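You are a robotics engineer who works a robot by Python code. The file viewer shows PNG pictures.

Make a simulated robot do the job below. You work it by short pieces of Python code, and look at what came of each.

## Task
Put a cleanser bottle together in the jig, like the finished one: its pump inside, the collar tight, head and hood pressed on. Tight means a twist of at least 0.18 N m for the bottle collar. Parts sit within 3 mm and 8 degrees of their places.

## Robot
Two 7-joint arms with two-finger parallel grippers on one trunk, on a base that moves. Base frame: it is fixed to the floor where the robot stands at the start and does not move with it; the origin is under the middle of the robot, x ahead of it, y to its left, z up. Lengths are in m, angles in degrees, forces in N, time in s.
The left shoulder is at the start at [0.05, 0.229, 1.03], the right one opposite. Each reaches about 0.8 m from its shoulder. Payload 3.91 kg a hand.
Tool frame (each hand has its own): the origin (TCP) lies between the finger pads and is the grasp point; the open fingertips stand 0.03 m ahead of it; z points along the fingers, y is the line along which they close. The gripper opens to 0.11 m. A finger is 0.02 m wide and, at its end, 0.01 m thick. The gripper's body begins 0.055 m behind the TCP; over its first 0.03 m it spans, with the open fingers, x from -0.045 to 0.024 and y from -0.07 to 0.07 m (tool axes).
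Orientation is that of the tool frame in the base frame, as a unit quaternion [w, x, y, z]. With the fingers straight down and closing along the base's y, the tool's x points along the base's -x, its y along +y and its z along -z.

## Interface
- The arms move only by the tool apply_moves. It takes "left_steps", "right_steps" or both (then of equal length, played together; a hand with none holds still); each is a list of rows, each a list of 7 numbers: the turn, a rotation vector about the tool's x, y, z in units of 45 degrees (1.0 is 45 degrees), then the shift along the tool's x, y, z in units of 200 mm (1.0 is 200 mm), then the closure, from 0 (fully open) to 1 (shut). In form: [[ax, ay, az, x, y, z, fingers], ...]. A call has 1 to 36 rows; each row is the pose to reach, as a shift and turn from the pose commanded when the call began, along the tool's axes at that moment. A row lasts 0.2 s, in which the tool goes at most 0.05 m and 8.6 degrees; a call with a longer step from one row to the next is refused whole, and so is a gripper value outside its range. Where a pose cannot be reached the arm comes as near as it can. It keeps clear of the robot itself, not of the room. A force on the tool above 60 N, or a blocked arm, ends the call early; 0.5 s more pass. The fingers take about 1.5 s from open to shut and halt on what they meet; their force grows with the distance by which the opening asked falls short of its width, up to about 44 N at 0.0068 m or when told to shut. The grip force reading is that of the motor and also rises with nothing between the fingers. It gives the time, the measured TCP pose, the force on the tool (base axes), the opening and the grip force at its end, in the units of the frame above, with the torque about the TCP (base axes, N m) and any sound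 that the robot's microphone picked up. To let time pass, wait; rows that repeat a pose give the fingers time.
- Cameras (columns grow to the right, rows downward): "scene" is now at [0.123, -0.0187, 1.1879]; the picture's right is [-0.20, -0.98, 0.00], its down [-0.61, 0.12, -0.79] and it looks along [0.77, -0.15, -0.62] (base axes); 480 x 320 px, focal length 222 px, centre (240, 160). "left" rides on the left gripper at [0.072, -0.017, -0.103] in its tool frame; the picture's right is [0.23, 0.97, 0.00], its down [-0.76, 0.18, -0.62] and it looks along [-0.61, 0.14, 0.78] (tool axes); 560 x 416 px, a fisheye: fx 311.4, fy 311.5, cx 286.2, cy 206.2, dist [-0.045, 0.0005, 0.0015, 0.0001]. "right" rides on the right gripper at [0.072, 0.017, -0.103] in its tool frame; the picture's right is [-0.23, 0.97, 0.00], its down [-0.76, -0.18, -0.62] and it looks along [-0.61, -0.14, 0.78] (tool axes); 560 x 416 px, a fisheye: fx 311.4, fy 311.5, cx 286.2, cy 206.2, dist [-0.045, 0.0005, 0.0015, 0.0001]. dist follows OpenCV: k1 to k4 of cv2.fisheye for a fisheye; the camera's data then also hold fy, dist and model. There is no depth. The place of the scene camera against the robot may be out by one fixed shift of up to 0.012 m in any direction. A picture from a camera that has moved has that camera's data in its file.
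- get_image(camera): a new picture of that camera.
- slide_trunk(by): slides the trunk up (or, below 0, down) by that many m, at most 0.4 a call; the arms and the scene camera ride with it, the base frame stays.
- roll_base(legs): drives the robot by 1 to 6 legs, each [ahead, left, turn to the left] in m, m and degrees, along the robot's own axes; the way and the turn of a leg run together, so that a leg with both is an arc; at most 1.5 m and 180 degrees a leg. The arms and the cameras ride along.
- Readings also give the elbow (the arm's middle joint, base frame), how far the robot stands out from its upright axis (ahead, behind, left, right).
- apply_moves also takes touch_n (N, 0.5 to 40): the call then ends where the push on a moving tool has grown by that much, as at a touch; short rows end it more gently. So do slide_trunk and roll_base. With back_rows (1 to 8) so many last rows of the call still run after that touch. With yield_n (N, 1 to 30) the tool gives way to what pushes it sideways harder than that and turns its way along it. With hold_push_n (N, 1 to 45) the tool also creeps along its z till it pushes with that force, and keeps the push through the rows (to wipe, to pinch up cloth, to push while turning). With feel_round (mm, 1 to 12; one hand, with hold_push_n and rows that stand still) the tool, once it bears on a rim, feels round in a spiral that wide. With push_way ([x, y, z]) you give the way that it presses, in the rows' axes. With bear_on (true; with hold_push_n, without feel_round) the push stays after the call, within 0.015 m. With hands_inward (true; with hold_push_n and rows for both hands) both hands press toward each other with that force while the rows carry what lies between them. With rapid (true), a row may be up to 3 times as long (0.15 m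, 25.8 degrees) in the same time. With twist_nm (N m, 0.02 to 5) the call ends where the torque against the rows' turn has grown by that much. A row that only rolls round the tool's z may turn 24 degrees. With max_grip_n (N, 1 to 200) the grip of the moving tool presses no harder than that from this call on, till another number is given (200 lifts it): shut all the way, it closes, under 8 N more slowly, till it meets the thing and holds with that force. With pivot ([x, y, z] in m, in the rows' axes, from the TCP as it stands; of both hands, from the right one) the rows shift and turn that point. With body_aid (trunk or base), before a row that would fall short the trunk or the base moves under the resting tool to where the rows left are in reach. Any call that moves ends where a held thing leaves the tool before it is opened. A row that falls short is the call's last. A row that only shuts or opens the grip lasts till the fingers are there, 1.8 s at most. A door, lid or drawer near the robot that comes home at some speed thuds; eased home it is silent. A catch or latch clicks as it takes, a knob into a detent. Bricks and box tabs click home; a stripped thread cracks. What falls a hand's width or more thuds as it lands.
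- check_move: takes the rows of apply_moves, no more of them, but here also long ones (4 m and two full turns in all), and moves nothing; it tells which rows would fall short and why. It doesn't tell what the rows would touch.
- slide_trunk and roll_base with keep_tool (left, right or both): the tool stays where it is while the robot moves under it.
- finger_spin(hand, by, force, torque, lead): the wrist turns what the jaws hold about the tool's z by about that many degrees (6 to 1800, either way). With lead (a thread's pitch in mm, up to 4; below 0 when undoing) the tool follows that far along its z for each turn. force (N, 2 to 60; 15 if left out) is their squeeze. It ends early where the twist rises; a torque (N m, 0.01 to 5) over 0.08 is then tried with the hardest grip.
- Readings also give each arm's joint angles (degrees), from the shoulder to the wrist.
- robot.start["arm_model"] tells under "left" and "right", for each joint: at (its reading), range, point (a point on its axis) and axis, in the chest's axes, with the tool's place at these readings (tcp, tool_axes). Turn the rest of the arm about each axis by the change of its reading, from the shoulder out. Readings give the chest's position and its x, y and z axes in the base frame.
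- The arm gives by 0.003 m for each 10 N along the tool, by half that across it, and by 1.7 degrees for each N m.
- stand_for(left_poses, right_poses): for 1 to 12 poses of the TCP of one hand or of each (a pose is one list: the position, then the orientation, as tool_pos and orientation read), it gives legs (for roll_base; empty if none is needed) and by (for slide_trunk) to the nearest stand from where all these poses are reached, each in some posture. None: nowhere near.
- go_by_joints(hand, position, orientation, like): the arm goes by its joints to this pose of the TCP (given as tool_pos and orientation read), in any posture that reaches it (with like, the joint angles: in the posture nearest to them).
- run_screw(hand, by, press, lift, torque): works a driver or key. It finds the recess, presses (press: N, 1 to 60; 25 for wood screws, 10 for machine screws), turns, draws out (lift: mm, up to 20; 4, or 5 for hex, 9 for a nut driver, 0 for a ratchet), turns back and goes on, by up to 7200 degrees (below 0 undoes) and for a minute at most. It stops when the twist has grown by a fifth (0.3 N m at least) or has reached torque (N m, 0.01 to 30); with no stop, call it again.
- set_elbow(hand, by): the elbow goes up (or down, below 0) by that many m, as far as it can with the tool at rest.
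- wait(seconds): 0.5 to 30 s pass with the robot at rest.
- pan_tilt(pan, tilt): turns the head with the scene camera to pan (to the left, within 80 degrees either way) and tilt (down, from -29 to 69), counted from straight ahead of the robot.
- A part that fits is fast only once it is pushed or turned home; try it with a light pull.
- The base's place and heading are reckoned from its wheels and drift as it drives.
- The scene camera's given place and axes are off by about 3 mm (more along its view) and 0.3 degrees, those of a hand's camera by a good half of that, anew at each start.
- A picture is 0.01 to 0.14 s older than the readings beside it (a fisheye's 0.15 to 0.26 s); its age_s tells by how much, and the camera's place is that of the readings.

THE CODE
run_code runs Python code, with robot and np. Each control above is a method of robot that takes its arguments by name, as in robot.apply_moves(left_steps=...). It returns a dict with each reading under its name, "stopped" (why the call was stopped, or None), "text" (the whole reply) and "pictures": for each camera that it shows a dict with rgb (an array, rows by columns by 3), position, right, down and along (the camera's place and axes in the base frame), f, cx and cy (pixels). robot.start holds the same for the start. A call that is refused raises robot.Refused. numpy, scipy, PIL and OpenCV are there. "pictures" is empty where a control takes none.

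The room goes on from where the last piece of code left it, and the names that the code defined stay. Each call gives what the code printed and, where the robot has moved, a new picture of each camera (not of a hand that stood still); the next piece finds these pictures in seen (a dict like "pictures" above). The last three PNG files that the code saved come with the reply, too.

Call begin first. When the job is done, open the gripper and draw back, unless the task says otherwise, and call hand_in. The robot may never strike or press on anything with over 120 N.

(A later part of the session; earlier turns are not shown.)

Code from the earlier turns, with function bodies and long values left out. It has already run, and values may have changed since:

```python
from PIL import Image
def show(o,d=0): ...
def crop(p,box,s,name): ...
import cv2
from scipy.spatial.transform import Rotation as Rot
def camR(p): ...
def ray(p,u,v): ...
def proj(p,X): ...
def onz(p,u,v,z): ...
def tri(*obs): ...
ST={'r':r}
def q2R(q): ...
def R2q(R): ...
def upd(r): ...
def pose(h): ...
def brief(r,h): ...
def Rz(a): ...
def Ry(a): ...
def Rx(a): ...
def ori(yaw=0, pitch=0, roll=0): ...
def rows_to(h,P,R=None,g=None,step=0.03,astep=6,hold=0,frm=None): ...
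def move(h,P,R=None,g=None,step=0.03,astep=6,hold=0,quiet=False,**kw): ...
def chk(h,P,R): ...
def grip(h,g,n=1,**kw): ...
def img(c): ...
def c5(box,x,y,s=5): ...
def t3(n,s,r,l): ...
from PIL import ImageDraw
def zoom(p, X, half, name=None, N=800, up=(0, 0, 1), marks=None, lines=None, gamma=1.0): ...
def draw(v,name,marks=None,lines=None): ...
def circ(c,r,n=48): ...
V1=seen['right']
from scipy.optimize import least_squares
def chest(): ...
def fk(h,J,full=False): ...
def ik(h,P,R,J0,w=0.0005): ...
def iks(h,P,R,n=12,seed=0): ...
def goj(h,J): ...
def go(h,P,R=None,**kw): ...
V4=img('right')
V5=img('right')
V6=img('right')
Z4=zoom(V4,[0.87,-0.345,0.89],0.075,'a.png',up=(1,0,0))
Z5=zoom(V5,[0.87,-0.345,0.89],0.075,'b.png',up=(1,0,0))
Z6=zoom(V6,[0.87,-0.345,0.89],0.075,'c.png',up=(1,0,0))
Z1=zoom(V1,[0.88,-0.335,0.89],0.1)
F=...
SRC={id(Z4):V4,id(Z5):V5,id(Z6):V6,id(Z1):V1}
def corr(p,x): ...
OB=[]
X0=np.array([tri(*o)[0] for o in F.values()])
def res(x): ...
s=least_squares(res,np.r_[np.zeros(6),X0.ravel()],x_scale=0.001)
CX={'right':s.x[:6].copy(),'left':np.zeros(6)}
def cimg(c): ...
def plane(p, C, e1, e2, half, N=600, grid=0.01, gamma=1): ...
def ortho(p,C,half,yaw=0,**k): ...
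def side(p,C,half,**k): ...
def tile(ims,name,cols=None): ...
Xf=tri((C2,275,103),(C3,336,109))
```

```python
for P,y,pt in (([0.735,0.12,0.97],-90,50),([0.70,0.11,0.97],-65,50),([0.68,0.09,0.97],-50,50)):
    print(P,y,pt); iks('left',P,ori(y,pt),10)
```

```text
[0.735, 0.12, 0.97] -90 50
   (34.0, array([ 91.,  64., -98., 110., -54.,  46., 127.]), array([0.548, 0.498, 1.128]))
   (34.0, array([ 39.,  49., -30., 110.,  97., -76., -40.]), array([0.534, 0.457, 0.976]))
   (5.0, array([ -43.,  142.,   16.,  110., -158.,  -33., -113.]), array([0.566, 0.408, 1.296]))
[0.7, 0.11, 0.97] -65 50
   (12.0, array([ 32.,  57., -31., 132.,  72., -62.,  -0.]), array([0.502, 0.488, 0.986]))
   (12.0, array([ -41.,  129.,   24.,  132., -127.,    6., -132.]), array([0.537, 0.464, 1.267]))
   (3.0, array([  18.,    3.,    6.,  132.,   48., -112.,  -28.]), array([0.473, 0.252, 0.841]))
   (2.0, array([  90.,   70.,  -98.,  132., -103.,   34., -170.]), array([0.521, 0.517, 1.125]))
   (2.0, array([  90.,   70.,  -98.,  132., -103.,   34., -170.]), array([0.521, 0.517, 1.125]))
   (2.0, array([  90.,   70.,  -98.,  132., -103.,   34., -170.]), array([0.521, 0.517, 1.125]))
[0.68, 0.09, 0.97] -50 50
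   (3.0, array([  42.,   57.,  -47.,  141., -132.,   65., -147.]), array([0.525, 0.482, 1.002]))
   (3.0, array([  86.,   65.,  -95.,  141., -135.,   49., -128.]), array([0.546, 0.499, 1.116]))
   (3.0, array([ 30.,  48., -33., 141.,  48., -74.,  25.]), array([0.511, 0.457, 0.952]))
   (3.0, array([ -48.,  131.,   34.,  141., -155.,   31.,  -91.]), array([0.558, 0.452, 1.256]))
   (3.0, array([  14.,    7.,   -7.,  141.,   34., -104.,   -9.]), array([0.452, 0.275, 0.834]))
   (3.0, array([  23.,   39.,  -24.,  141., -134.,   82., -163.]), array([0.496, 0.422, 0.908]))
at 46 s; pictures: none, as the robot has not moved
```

```python
r=go('left',[0.72,0.2,1.18],ori(60,0),quiet=True)
r=go('left',[0.72,0.26,1.12],ori(170,0),quiet=True)
r=go('left',[0.72,0.28,1.08],ori(270,0))
r=go('left',[0.72,0.24,1.0],ori(270,35))
r=go('right',[0.74,-0.2,1.03],ori(-190,0))
r=go('right',[0.715,0.01,0.97],ori(-190,0),hold=2)
robot.wait(seconds=0.5); J1=cimg('right')
r=go('right',[0.735,-0.01,0.95],ori(-100,0),hold=2)
robot.wait(seconds=0.5); J2=cimg('right')
r=go('right',[0.755,0.005,0.95],ori(-10,0),hold=2)
robot.wait(seconds=0.5); J3=cimg('right')
tile([ortho(c,[0.748,0.012,0.845],0.06,yaw=-9,N=600) for c in (J1,J2,J3)],'a.png',3)
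```

```text
t 57.2 stop: None | pos [0.7199, 0.2792, 1.0795] q [-0.001, 0.705, 0.709, 0.001] F [0.9, 0.1, -0.8] T [0.03, 0.0, 0.01] w 0.1104 gf 0.0 
   J [139.8, 60.4, -125.8, 107.9, -65.9, 92.2, 139.8] elbow [0.5134, 0.4947, 1.2496]
   > left joints allow a turn about the tool's z of: [310.0, -30.0]
   > stops so far: 1
t 58.9 stop: None | pos [0.7196, 0.2403, 0.998] q [0.214, 0.674, 0.675, -0.211] F [0.5, -1.4, 0.8] T [0.02, -0.04, 0.01] w 0.1104 gf 0.0 
   J [121.5, 76.2, -121.3, 111.3, -55.5, 64.6, 124.7] elbow [0.4802, 0.537, 1.1682]
   > left joints allow a turn about the tool's z of: [300.0, -50.0]
   > stops so far: 1
t 60.6 stop: None | pos [0.7396, -0.1995, 1.0316] q [-0.001, 0.996, -0.085, -0.002] F [0.6, 0.5, 0.2] T [-0.02, 0.01, 0.02] w 0.1099 gf 0.1 
   J [111.6, 33.6, -104.9, 88.2, -71.9, 88.3, 52.8] elbow [0.508, -0.3932, 1.2211]
   > right joints allow a turn about the tool's z of: [130.0, -220.0]
   > stops so far: 1
t 62.8 stop: None | pos [0.7148, 0.0096, 0.9682] q [0.0, 0.996, -0.091, 0.001] F [-0.4, -1.2, 0.0] T [0.03, -0.03, -0.03] w 0.1099 gf 0.0 
   J [105.5, 5.0, -104.3, 84.1, -73.1, 79.3, 76.9] elbow [0.5768, -0.2501, 1.2083]
   > right joints allow a turn about the tool's z of: [100.0, -250.0]
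   > stops so far: 1
t 66.9 stop: None | pos [0.7364, -0.0092, 0.9517] q [-0.002, 0.764, 0.645, 0.0] F [-1.2, 0.1, -0.3] T [-0.05, 0.0, -0.02] w 0.1099 gf 0.0 
   J [98.4, 7.5, -99.4, 80.8, -80.1, 83.1, -17.5] elbow [0.5836, -0.2668, 1.172]
   > right joints allow a turn about the tool's z of: [210.0, -150.0]
   > stops so far: 1
t 71.0 stop: None | pos [0.7554, 0.0047, 0.9493] q [-0.002, 0.089, 0.996, 0.001] F [0.0, 0.9, 0.2] T [0.0, 0.01, 0.01] w 0.1099 gf 0.0 
   J [94.8, 3.3, -95.5, 72.9, -83.7, 86.6, -109.7] elbow [0.5892, -0.2457, 1.1556]
   > right joints allow a turn about the tool's z of: [300.0, -60.0]
   > stops so far: 1
at 71 s; pictures: scene, right, left, a.png
```

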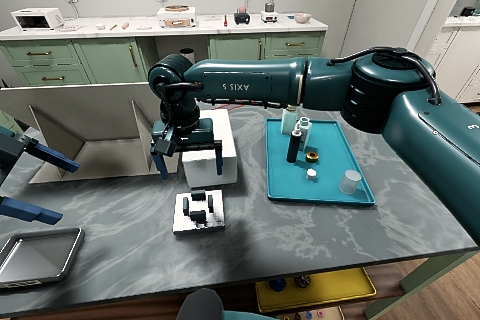

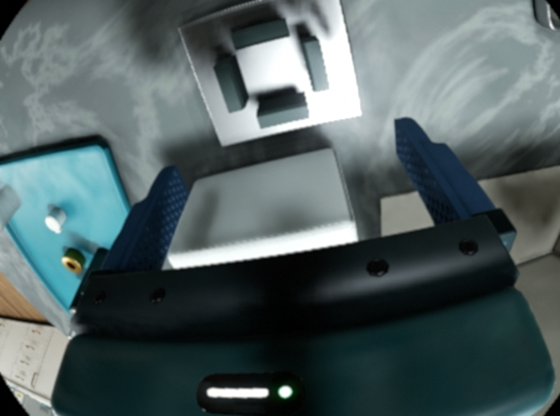

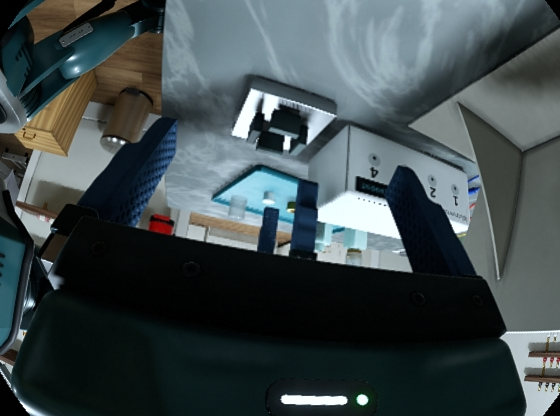

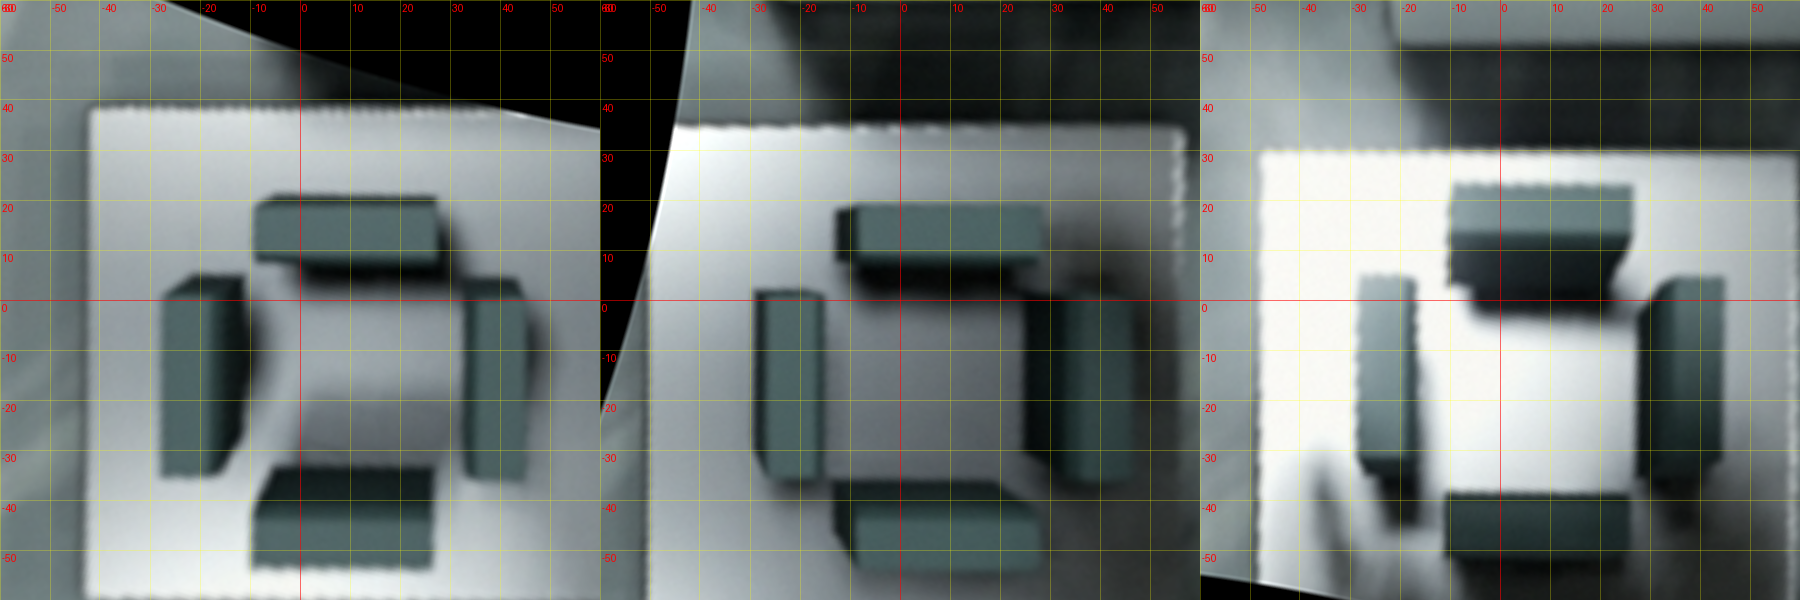

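```python
def opt(p,C,yaw,a,b): 
    X=np.array(C)+a/1000*(Rz(yaw)@[0,-1,0])+b/1000*(Rz(yaw)@[1,0,0]); return (p,*proj(p,X))
C=[0.748,0.012,0.845]
G=dict(farL=[(J1,-9.3,19.3),(J2,-8.5,18.8),(J3,-10,23)],farR=[(J1,27.3,19.3),(J2,28,19),(J3,26.5,23)],
nearL=[(J1,-9.6,-53.6),(J2,-8.8,-54),(J3,-11,-50.5)],nearR=[(J1,26.6,-53.8),(J2,27.7,-54),(J3,25.5,-50.5)],
leftN=[(J1,-27.6,-35),(J2,-27,-35.6),(J3,-28.7,-31.3)],plFL=[(J1,-42,38.3),(J3,-48.3,30)],plFR=[(J2,57,34.5),(J3,59.5,29)])
GX={}
for k,o in G.items():
    GX[k],e=tri(*[opt(p,C,-9,a,b) for p,a,b in o]); print(k,GX[k],e)
jc=np.mean([GX[k] for k in('farL','farR','nearL','nearR')],0); print(jc)
d=GX['farL']+GX['farR']-GX['nearL']-GX['nearR']; print(np.degrees(np.arctan2(d[1],d[0])),np.linalg.norm(d)/2)
L1=cimg('left')
tile([ortho(c,jc,0.04,yaw=-9.3,N=500,grid=.005,gamma=.7) for c in (J1,J2,J3)]+[ortho(c,[jc[0],jc[1],0.82],0.04,yaw=-9.3,N=500,grid=.005,gamma=.7) for c in (J1,J2,J3)],'a.png',3)
zoom(L1,jc,0.08,'b.png',marks=list(GX.values()),gamma=.7)
```

```text
farL [0.7688 0.0182 0.8511] [0.0011, 0.0011, 0.0011]
farR [ 0.7634 -0.0169  0.8509] [0.0012, 0.001, 0.0012]
nearL [0.6987 0.0299 0.8506] [0.0012, 0.0008, 0.0014]
nearR [ 0.6932 -0.0051  0.8508] [0.0011, 0.0007, 0.0013]
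leftN [0.7196 0.0442 0.8515] [0.0013, 0.0011, 0.0012]
plFL [0.7941 0.0555 0.8238] [0.0016, 0.0016]
plFR [ 0.7738 -0.0585  0.8279] [0.0, 0.0]
[0.731  0.0065 0.8509]
-9.475530379111483 0.0711226232574405
at 71 s; pictures: a.png, b.png
```

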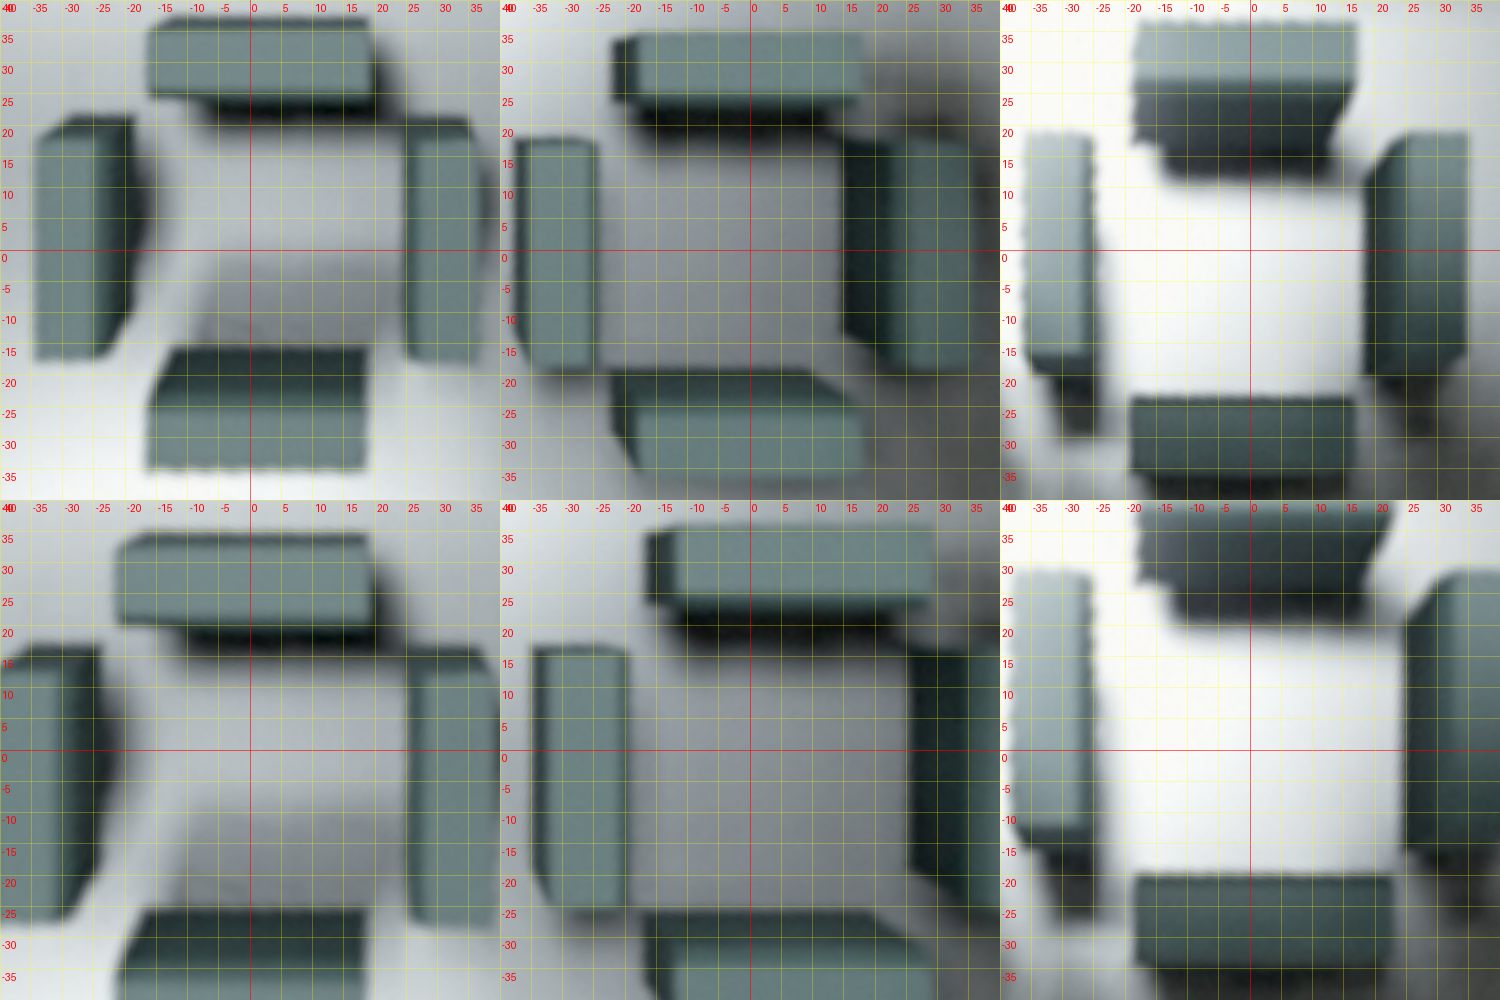

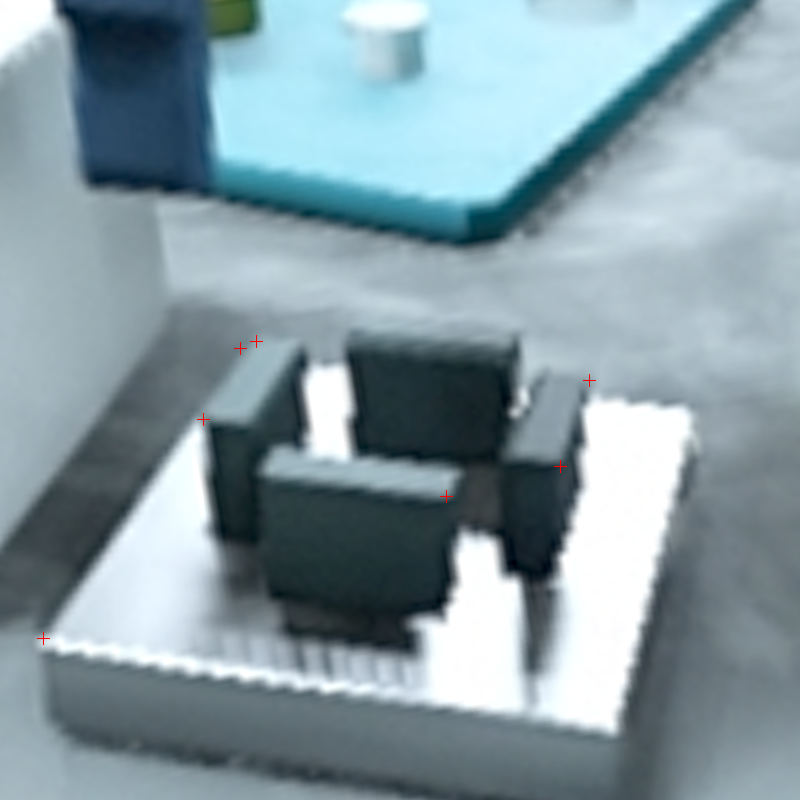

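```python
def uncorr(p,x):
    q=dict(p); C2=camR(p); C=C2@Rot.from_rotvec(x[3:6]).as_matrix().T
    q['position']=np.array(p['position'])-C@x[:3]; q['right'],q['down'],q['along']=C.T; return q
RJ={id(j):uncorr(j,CX['right']) for j in (J1,J2,J3)}
OB2=list(OB); X1=list(X0)
for k in ('farL','farR','nearL','nearR','leftN'):
    for p,a,b in G[k]:
        _,u,v=opt(p,C,-9,a,b); OB2.append((len(X1),RJ[id(p)],np.array([u,v])))
    X1.append(GX[k])
def res(x):
    X=x[6:].reshape(-1,3)
    return np.r_[np.concatenate([(proj(corr(p,x),X[i])-uv)/0.7 for i,p,uv in OB2]),x[:3]/0.002,x[3:6]/0.004]
s=least_squares(res,np.r_[np.zeros(6),np.ravel(X1)],x_scale=0.001); print(s.x[:3],np.degrees(s.x[3:6]),s.x[6:].reshape(-1,3),s.fun.round(1))
CX['right']=s.x[:6].copy(); XS=s.x[6:].reshape(-1,3)
jc=XS[4:8].mean(0); print('jig',jc)
r=go('left',[0.72,0.20,1.04],ori(270,58),hold=2)
L2=cimg('left')
tile([plane(L2,[0.735,0.005,1.02],Rz(-10)@[-1,0,0],[0,0,1],0.12,N=900,gamma=.6)],'a.png')
```

```text
[ 0.0012  0.0002 -0.001 ] [-0.1393  0.0113 -0.1638] [[ 0.9029 -0.3637  0.9127]
 [ 0.8306 -0.3687  0.8261]
 [ 0.8481 -0.3062  0.908 ]
 [ 0.8483 -0.3064  0.9423]
 [ 0.7686  0.0184  0.8516]
 [ 0.7633 -0.0168  0.8513]
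 [ 0.6987  0.0299  0.8516]
 [ 0.6932 -0.005   0.8516]
 [ 0.7194  0.0442  0.8525]] [-0.5 -0.8  0.8  1.2 -1.5  0.  -0.3  0.   1.4 -0.9 -0.   0.3  1.1 -0.6 -0.2  0.5  0.9  0.6  0.5 -1.3  2.   1.2 -0.4 -0.2  0.6  0.3  0.6 -1.3  1.9
  1.1 -0.2 -0.  -1.4  1.5  2.5  0.3 -1.3 -1.6 -1.7  1.1  2.3  0.3 -1.6 -1.4 -2.   1.3  1.6 -0.6 -2.  -0.7 -1.8  0.9  1.5 -0.6 -2.  -0.6 -2.   1.6
  2.4  0.  -1.5 -1.3  0.6  0.1 -0.5 -0.6  0.  -0.7]
jig [0.7309 0.0066 0.8515]
t 72.7 stop: None | pos [0.7212, 0.1993, 1.0407] q [0.341, 0.62, 0.617, -0.344] F [0.3, 0.1, 0.0] T [-0.02, 0.0, 0.02] w 0.1104 gf 0.0 
   J [114.5, 78.0, -115.7, 110.2, -33.4, 55.2, 110.8] elbow [0.478, 0.5394, 1.1578]
   > left joints allow a turn about the tool's z of: [290.0, -70.0]
   > stops so far: 1
at 73 s; pictures: scene, left, a.png
```

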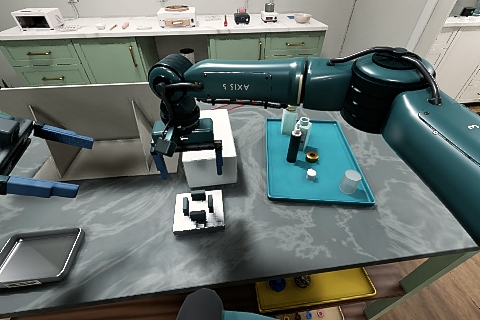

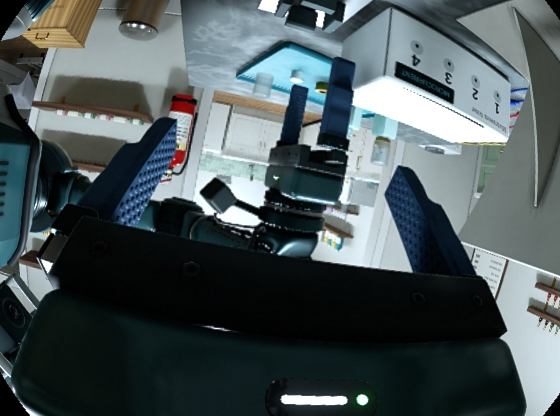

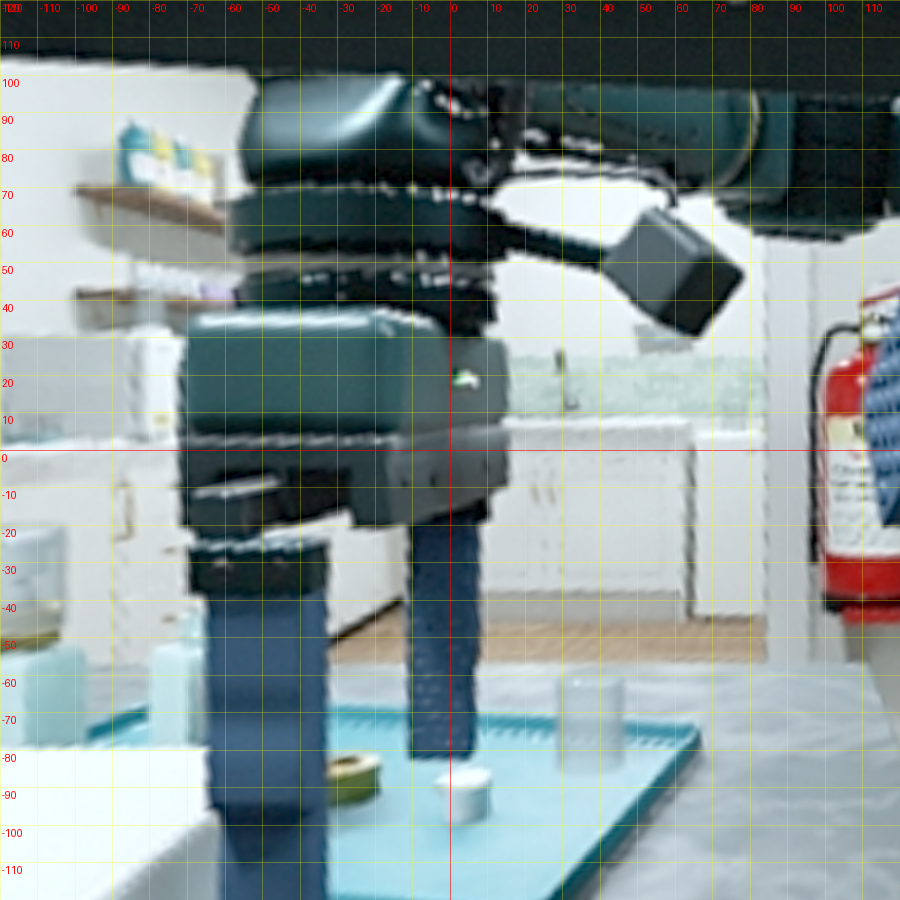

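```python
r=go('left',[0.72,0.24,1.0],ori(270,40),quiet=True)
BOT=np.array([0.9029,-0.3637]); RB=ori(-48,20); dB=Rz(-48)@[1,0,0]
r=go('right',[0.75,-0.1,1.03],ori(-20,10),quiet=True)
PB=np.array([*BOT,0.888])-0.004*dB
r=go('right',PB+[0,0,0.13],RB,g=0.3)
r=go('right',PB+[0,0,0.065],RB,hold=2)
robot.wait(seconds=0.5); B1=cimg('right')
tile([ortho(B1,[*BOT,0.8925],0.05,yaw=-48,N=700,grid=.005),ortho(B1,[*BOT,0.9125],0.05,yaw=-48,N=700,grid=.005)],'a.png')
```

```text
t 77.7 stop: None | pos [0.8961, -0.3625, 1.018] q [0.16, 0.399, 0.9, -0.073] F [-0.5, -0.9, 0.1] T [0.01, 0.0, -0.01] w 0.077 gf 0.2 
   J [99.7, 22.1, -99.9, 40.8, -96.6, 82.0, -122.4] elbow [0.5543, -0.3416, 1.1793]
   > right joints allow a turn about the tool's z of: [290.0, -50.0]
   > stops so far: 1
t 78.7 stop: None | pos [0.9016, -0.3579, 0.9549] q [0.16, 0.403, 0.898, -0.071] F [-0.3, 0.7, 1.6] T [-0.02, 0.02, -0.02] w 0.077 gf 0.0 
   J [93.7, 21.4, -100.7, 40.4, -98.0, 76.0, -119.9] elbow [0.5593, -0.3385, 1.149]
   > right joints allow a turn about the tool's z of: [290.0, -50.0]
   > stops so far: 1
at 79 s; pictures: scene, right, left, a.png
```

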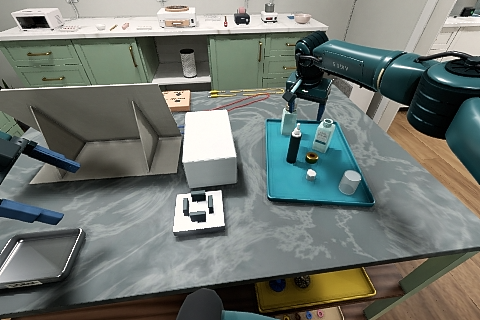

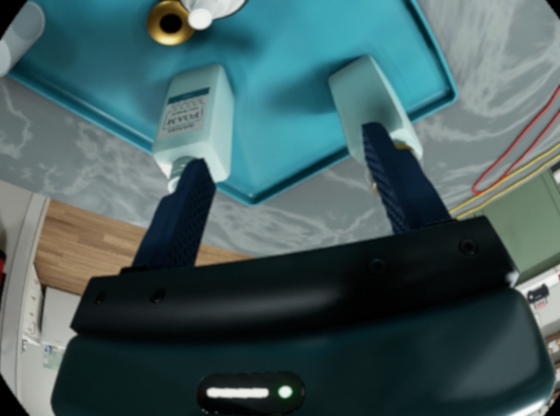

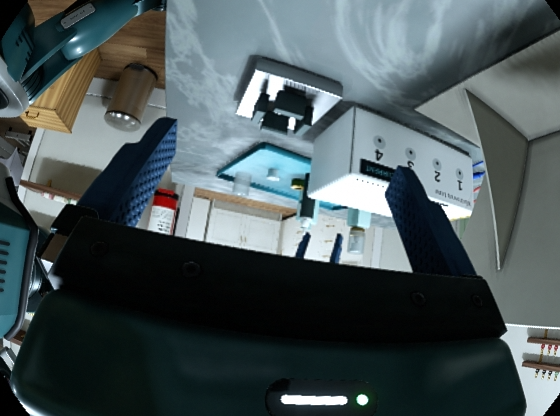

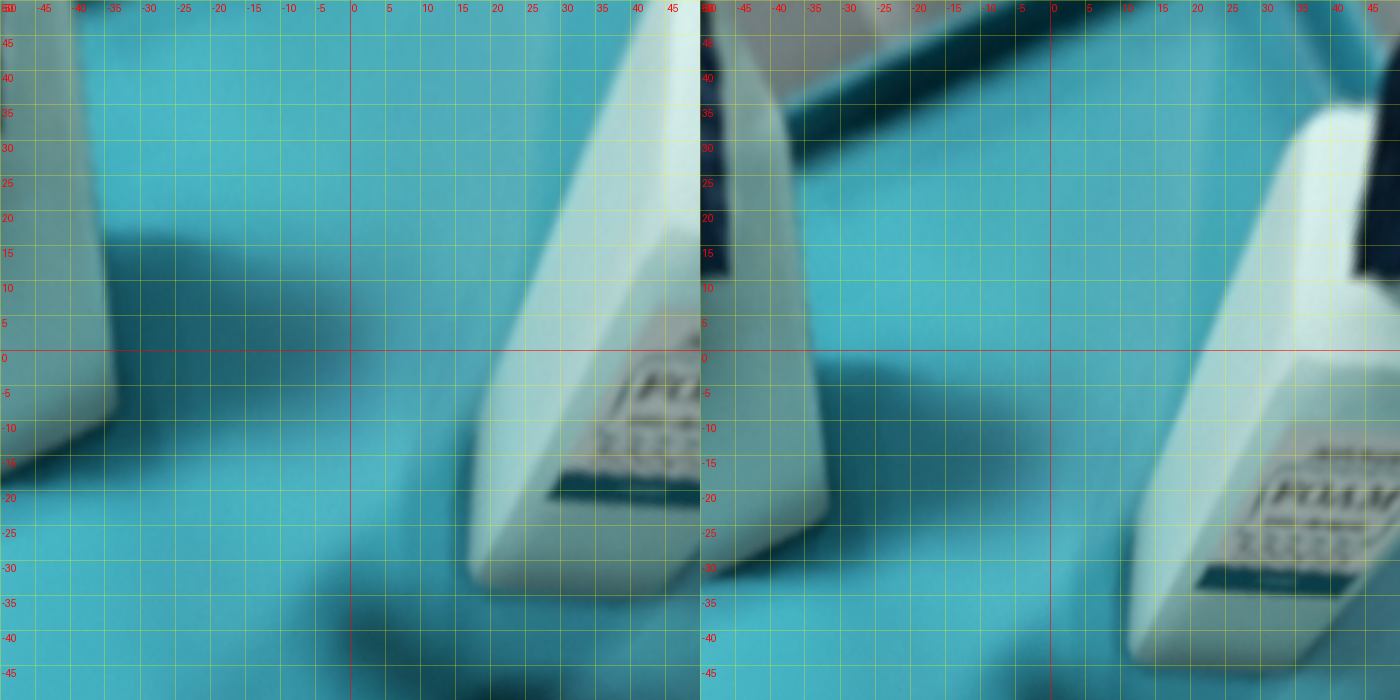

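```python
S3=seen['scene']
crop(S3,(255,80,385,210),7,'a.png')
print(ST['r']['text'])
r=upd(robot.wait(seconds=1.0)); brief(r,'right')
B2=cimg('right')
zoom(B2,[0.87,-0.42,0.86],0.09,'b.png')
r=go('right',[0.885,-0.37,1.02],ori(-48,15),hold=2)
robot.wait(seconds=0.5); B3=cimg('right')
zoom(B3,[0.87,-0.42,0.86],0.09,'c.png')
```

```text
clock: 78.7
left_tool_pos: [0.7184, 0.2397, 0.9994]
left_orientation: [0.243, 0.665, 0.664, -0.242]
left_wrist_force: [-1.0, 0.1, -0.3]
left_mean force: [0.07, 0.27, -0.04]
left_wrist_torque: [0.02, -0.02, 0.01]
left_width: 0.1104
left_finger_force: 0.0
left_joint angles: [117.2, 78.5, -118.3, 110.7, -52.0, 62.7, 120.5]
left_elbow: [0.4758, 0.54, 1.1615]
right_tool_pos: [0.9016, -0.3579, 0.9549]
right_orientation: [0.16, 0.403, 0.898, -0.071]
right_wrist_force: [-0.3, 0.7, 1.6]
right_mean force: [0.0, -0.4, -1.1]
right_wrist_torque: [-0.02, 0.02, -0.02]
right_width: 0.077
right_finger_force: 0.0
right_joint angles: [93.7, 21.4, -100.7, 40.4, -98.0, 76.0, -119.9]
right_elbow: [0.5593, -0.3385, 1.149]
right joints allow a turn about the tool's z of: [290.0, -50.0]
trunk travel left (down, up): [-0.35, 0.153]
robot x, y, heading: [0.2702, 0.0347, -9.2]
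stands out: [0.732, 0.295, 0.593, 0.386]
chest position: [0.2708, 0.0369, 1.1338]
chest axes: [[0.9874, -0.1585, 0.0002], [0.1585, 0.9874, -0.0001], [-0.0002, 0.0001, 1.0]]
head pan, tilt: [-7.9, 42.0]
stops so far: 1
t 80.3 stop: None | pos [0.9016, -0.3582, 0.9546] q [0.16, 0.403, 0.898, -0.071] F [-0.9, -0.1, 0.9] T [-0.01, 0.0, 0.0] w 0.077 gf 0.0 
   J [93.7, 21.5, -100.7, 40.4, -98.0, 76.0, -119.9] elbow [0.5593, -0.3385, 1.149]
   > stops so far: 1
t 81.4 stop: None | pos [0.8877, -0.3713, 1.0232] q [0.117, 0.402, 0.907, -0.051] F [-0.5, 0.0, 0.2] T [-0.03, -0.01, -0.02] w 0.077 gf 0.0 
   J [99.5, 22.2, -97.6, 36.4, -93.2, 85.6, -127.4] elbow [0.5541, -0.3387, 1.1771]
   > right joints allow a turn about the tool's z of: [300.0, -40.0]
   > stops so far: 1
at 82 s; pictures: scene, right, a.png, b.png, c.png
```

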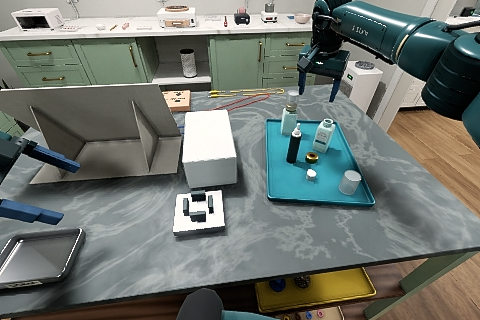

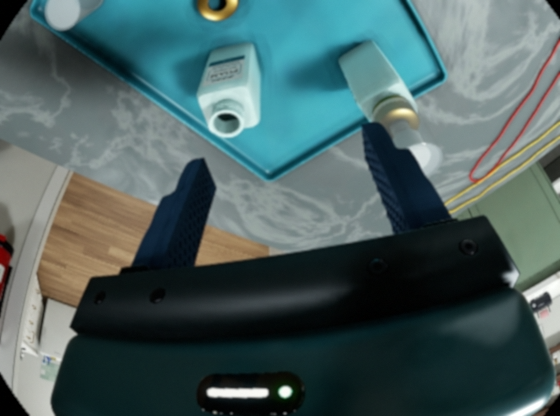

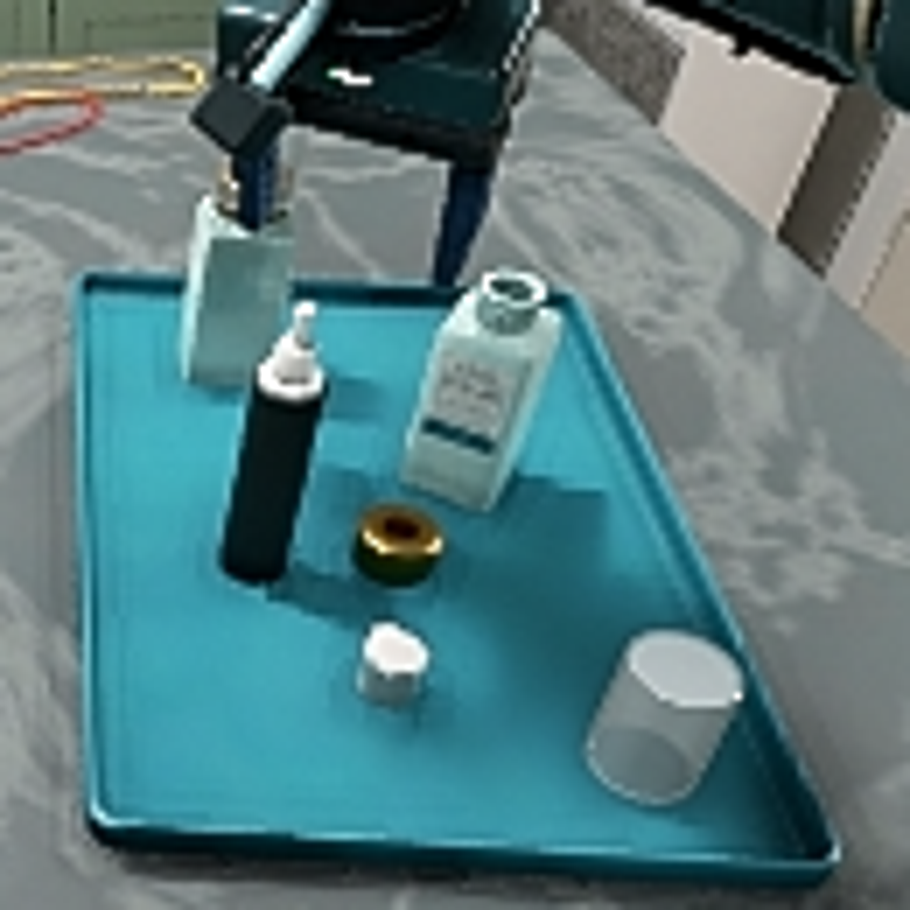

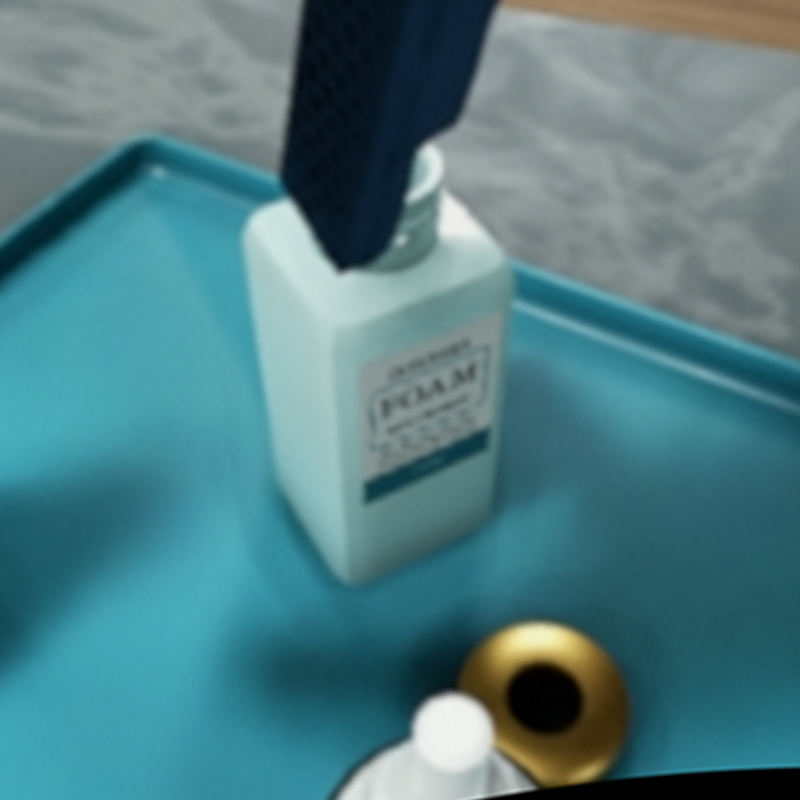

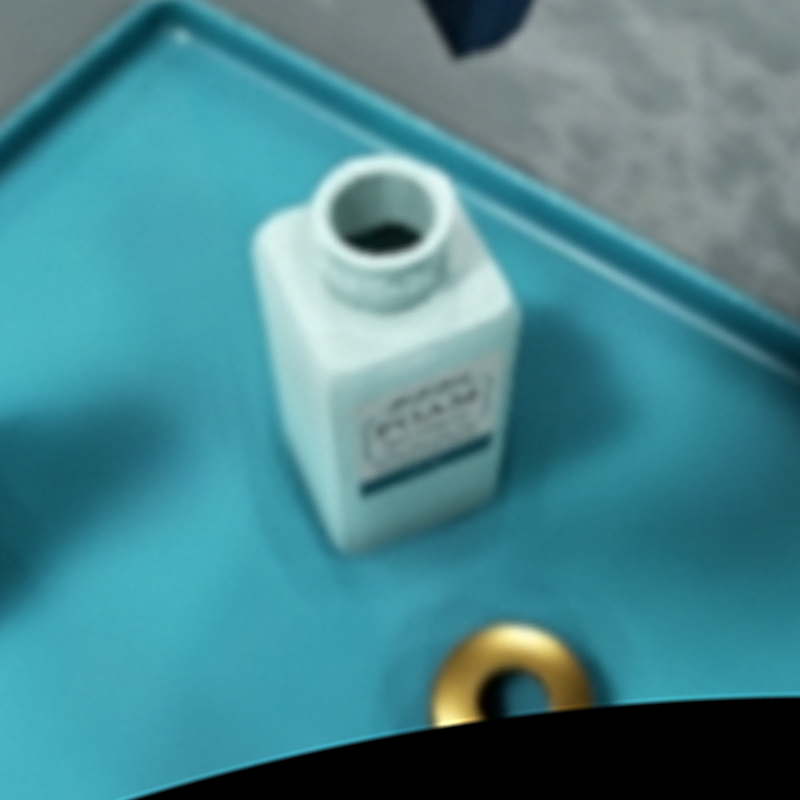

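```python
def fine(h,P,R,n=3,tol=0.0005,**kw):
    for i in range(n):
        p,r_=pose(h)
        if np.linalg.norm(p-P)<tol and Rot.from_matrix(r_.T@R).magnitude()<0.006: break
        r=move(h,P,R,hold=2,quiet=True,**kw)
        if r['stopped']: break
    brief(ST['r'],h); return ST['r']
def look(h):
    upd(robot.wait(seconds=0.5)); return cimg(h)
Zb=zoom(B3,[0.87,-0.42,0.86],0.09)
n0=onz(Zb,383,209,0.9125); print(n0)
r=go('right',[n0[0]-0.03,n0[1]+0.01,1.0],ori(-140,0),hold=2,quiet=True)
B4=look('right')
r=go('right',[n0[0]-0.02,n0[1]+0.015,1.0],ori(-52,8),hold=2)
B5=look('right')
tile([ortho(c,[n0[0],n0[1],0.8925],0.04,yaw=-52,N=500,grid=.005) for c in (B3,B4,B5)]+[ortho(c,n0,0.02,yaw=-52,N=500,grid=.005) for c in (B3,B4,B5)],'a.png',3)
```

```text
[ 0.8764 -0.4316  0.9125]
t 89.8 stop: None | pos [0.855, -0.4161, 1.0003] q [0.067, 0.436, 0.897, -0.029] F [0.9, 0.0, 0.1] T [0.0, 0.02, -0.01] w 0.077 gf 0.0 
   J [97.0, 28.4, -94.8, 36.4, -91.3, 88.4, -129.4] elbow [0.5369, -0.3692, 1.165]
   > right joints allow a turn about the tool's z of: [300.0, -40.0]
   > stops so far: 1
at 90 s; pictures: scene, right, a.png
```

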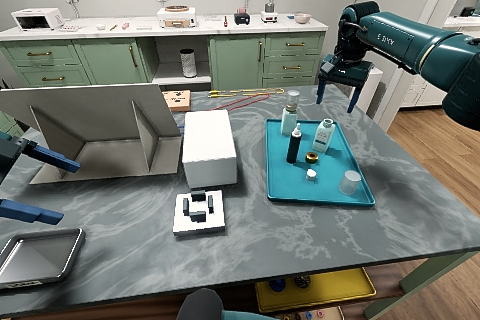

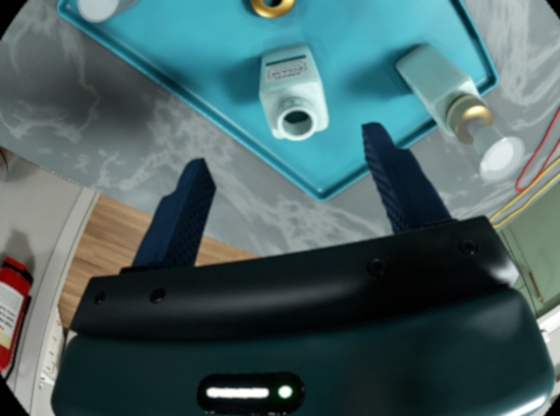

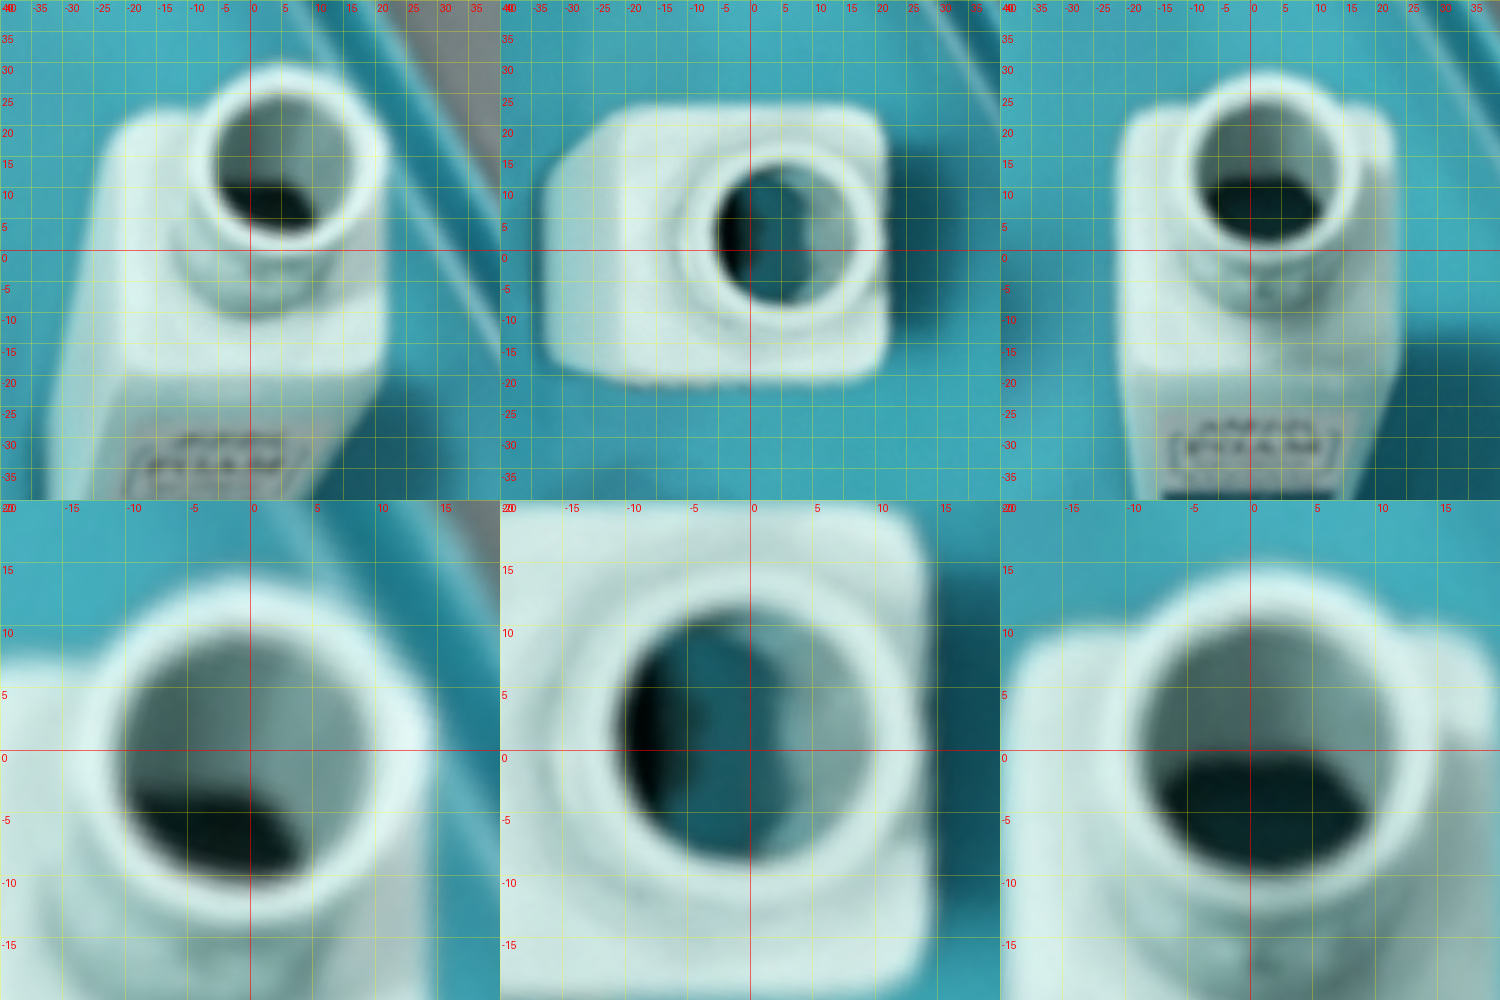

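```python
YB=-51.7; dB=Rz(YB)@[1,0,0]; BOT=(n0+0.0007*dB+0.0003*(Rz(YB)@[0,-1,0]))[:2]; RB=ori(YB,20)
PB=np.array([*BOT,0.888])-0.004*dB
r=go('right',PB+[0,0,0.06],RB,hold=2,quiet=True); fine('right',PB+[0,0,0.06],RB); print(PB)
B6=look('right')
tile([ortho(B6,[*BOT,0.8925],0.05,yaw=YB,N=600,grid=.005),ortho(B6,[*BOT,0.9125],0.05,yaw=YB,N=600,grid=.005)],'a.png')
```

```text
t 93.2 stop: None | pos [0.8739, -0.4303, 0.9481] q [0.155, 0.43, 0.886, -0.073] F [-1.2, 0.0, 0.4] T [0.03, 0.02, 0.0] w 0.077 gf 0.0 
   J [92.6, 30.5, -98.8, 43.9, -99.6, 75.5, -121.6] elbow [0.532, -0.3809, 1.1438]
   > right joints allow a turn about the tool's z of: [290.0, -50.0]
   > stops so far: 1
[ 0.8741 -0.4292  0.888 ]
at 94 s; pictures: scene, right, a.png
```

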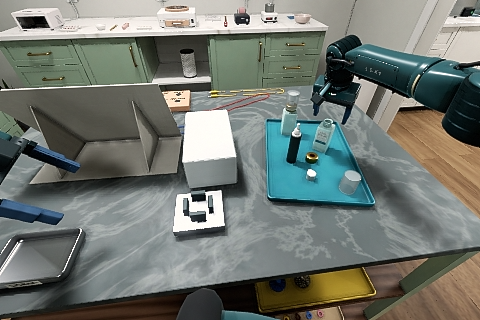

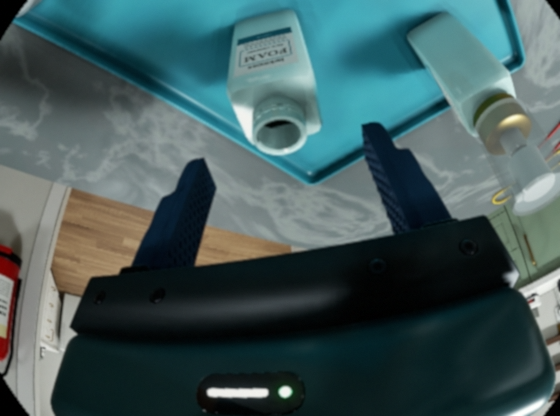

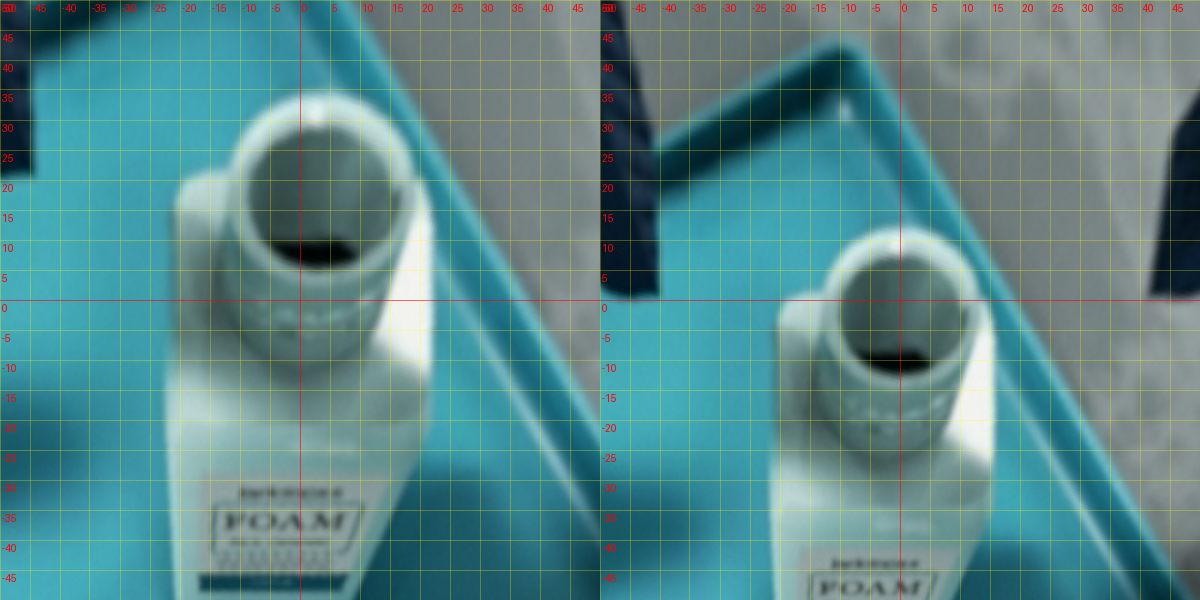

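```python
r=go('right',PB,RB,hold=2,step=0.01,touch_n=4)
if not r['stopped']:
    fine('right',PB,RB,n=2)
    grip('right',1.0,n=2,max_grip_n=20)
B7=look('right'); brief(ST['r'],'right')
```

```text
t 96.7 stop: None | pos [0.874, -0.4275, 0.8883] q [0.155, 0.43, 0.886, -0.073] F [0.9, 0.0, 0.8] T [0.04, 0.0, 0.04] w 0.077 gf 0.1 
   J [86.7, 29.4, -99.5, 42.0, -100.7, 69.6, -120.4] elbow [0.5351, -0.3746, 1.1151]
   > right joints allow a turn about the tool's z of: [290.0, -50.0]
   > stops so far: 1
t 98.1 stop: None | pos [0.8741, -0.4284, 0.8873] q [0.159, 0.43, 0.885, -0.078] F [-0.9, -0.2, -0.4] T [0.02, -0.03, -0.02] w 0.077 gf 0.0 
   J [86.7, 29.5, -99.8, 42.5, -101.3, 69.2, -119.8] elbow [0.5382, -0.378, 1.1135]
   > right joints allow a turn about the tool's z of: [290.0, -50.0]
   > stops so far: 1
t 100.5 stop: None | pos [0.8741, -0.4286, 0.8876] q [0.159, 0.43, 0.885, -0.078] F [0.8, 0.1, 0.0] T [-0.02, -0.04, 0.0] w 0.0459 gf 16.7 
   J [86.7, 29.5, -99.8, 42.5, -101.3, 69.2, -119.8] elbow [0.5382, -0.378, 1.1135]
   > right joints allow a turn about the tool's z of: [290.0, -50.0]
   > stops so far: 1
t 101.0 stop: None | pos [0.8741, -0.4286, 0.8876] q [0.159, 0.43, 0.885, -0.078] F [-0.7, -0.3, 0.3] T [0.0, -0.01, -0.01] w 0.0459 gf 16.3 
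   J [86.7, 29.5, -99.8, 42.5, -101.3, 69.2, -119.8] elbow [0.5382, -0.378, 1.1135]
   > stops so far: 1
at 101 s; pictures: scene, right
```

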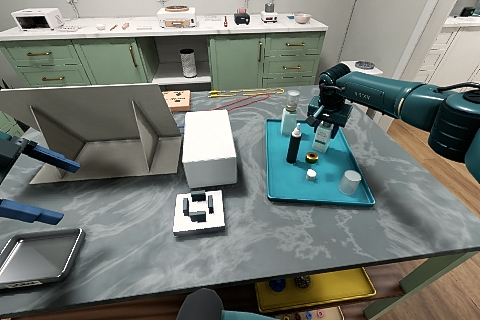

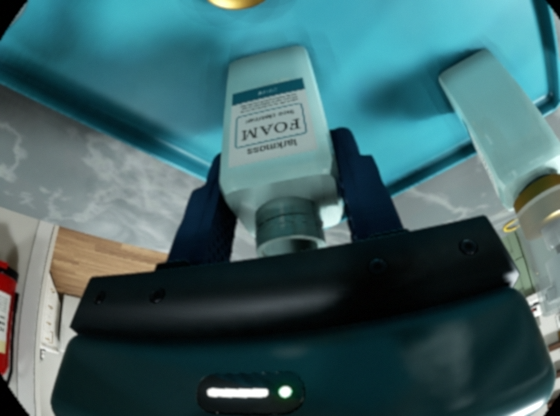

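```python
Pg,Rg=pose('right')
ZB0=0.803
bot_t=Rg.T@(np.array([*BOT,ZB0])-Pg); bot_R=Rg.T@Rz(YB)
def toolfor(Pobj,Robj,t,Rrel):
    R=Robj@Rrel.T; return np.array(Pobj)-R@t,R
r=go('right',Pg+[0,0,0.02],Rg,step=0.01,hold=3)
B8=look('right')
r=go('right',Pg+[-0.02,0,0.16],Rg,step=0.025)
YJ=-9.4
P,R_=toolfor([jc[0],jc[1],0.96],Rz(YJ),bot_t,bot_R)
r=go('right',[0.72,-0.25,P[2]],ori(-25,20),step=0.025,quiet=True)
r=go('right',P,R_,step=0.025,quiet=True)
P,R_=toolfor([jc[0],jc[1],0.868],Rz(YJ),bot_t,bot_R)
r=go('right',P,R_,step=0.02,hold=2,quiet=True); fine('right',P,R_); print(P)
B9=look('right')
r=go('left',[0.735,0.15,0.91],ori(270,50),hold=2)
L3=look('left')
zoom(L3,[jc[0],jc[1],0.87],0.06,'a.png')
zoom(B9,[jc[0],jc[1],0.86],0.06,'b.png')
```

```text
t 102.3 stop: None | pos [0.8752, -0.4286, 0.9061] q [0.159, 0.43, 0.885, -0.077] F [-0.3, -0.5, -0.6] T [-0.02, 0.02, -0.01] w 0.0459 gf 16.8 
   J [88.6, 30.1, -99.5, 43.7, -101.1, 71.2, -120.0] elbow [0.5364, -0.3761, 1.1222]
   > right joints allow a turn about the tool's z of: [290.0, -50.0]
   > stops so far: 1
t 104.5 stop: None | pos [0.8527, -0.4283, 1.0489] q [0.159, 0.431, 0.885, -0.077] F [1.3, -0.2, -1.0] T [-0.01, 0.01, 0.03] w 0.0459 gf 16.7 
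   J [102.7, 35.1, -98.2, 52.5, -98.8, 85.3, -120.3] elbow [0.5116, -0.3985, 1.193]
   > right joints allow a turn about the tool's z of: [290.0, -50.0]
   > stops so far: 1
t 112.9 stop: None | pos [0.7268, 0.0073, 0.9523] q [0.177, 0.082, 0.981, -0.015] F [-0.5, 0.5, -0.7] T [0.01, 0.0, -0.05] w 0.0459 gf 17.0 
   J [97.4, 7.8, -99.4, 96.8, -104.4, 80.7, -88.5] elbow [0.5815, -0.2678, 1.1742]
   > right joints allow a turn about the tool's z of: [280.0, -80.0]
   > stops so far: 1
[0.7266 0.0077 0.9526]
t 114.9 stop: None | pos [0.7361, 0.1494, 0.9122] q [0.3, 0.639, 0.642, -0.298] F [0.1, 0.1, 0.1] T [-0.02, -0.02, 0.0] w 0.1104 gf 0.2 
   J [95.9, 64.5, -117.2, 106.5, -42.0, 37.4, 107.6] elbow [0.5441, 0.4997, 1.1472]
   > left joints allow a turn about the tool's z of: [290.0, -80.0]
   > stops so far: 1
at 115 s; pictures: scene, right, left, a.png, b.png
```

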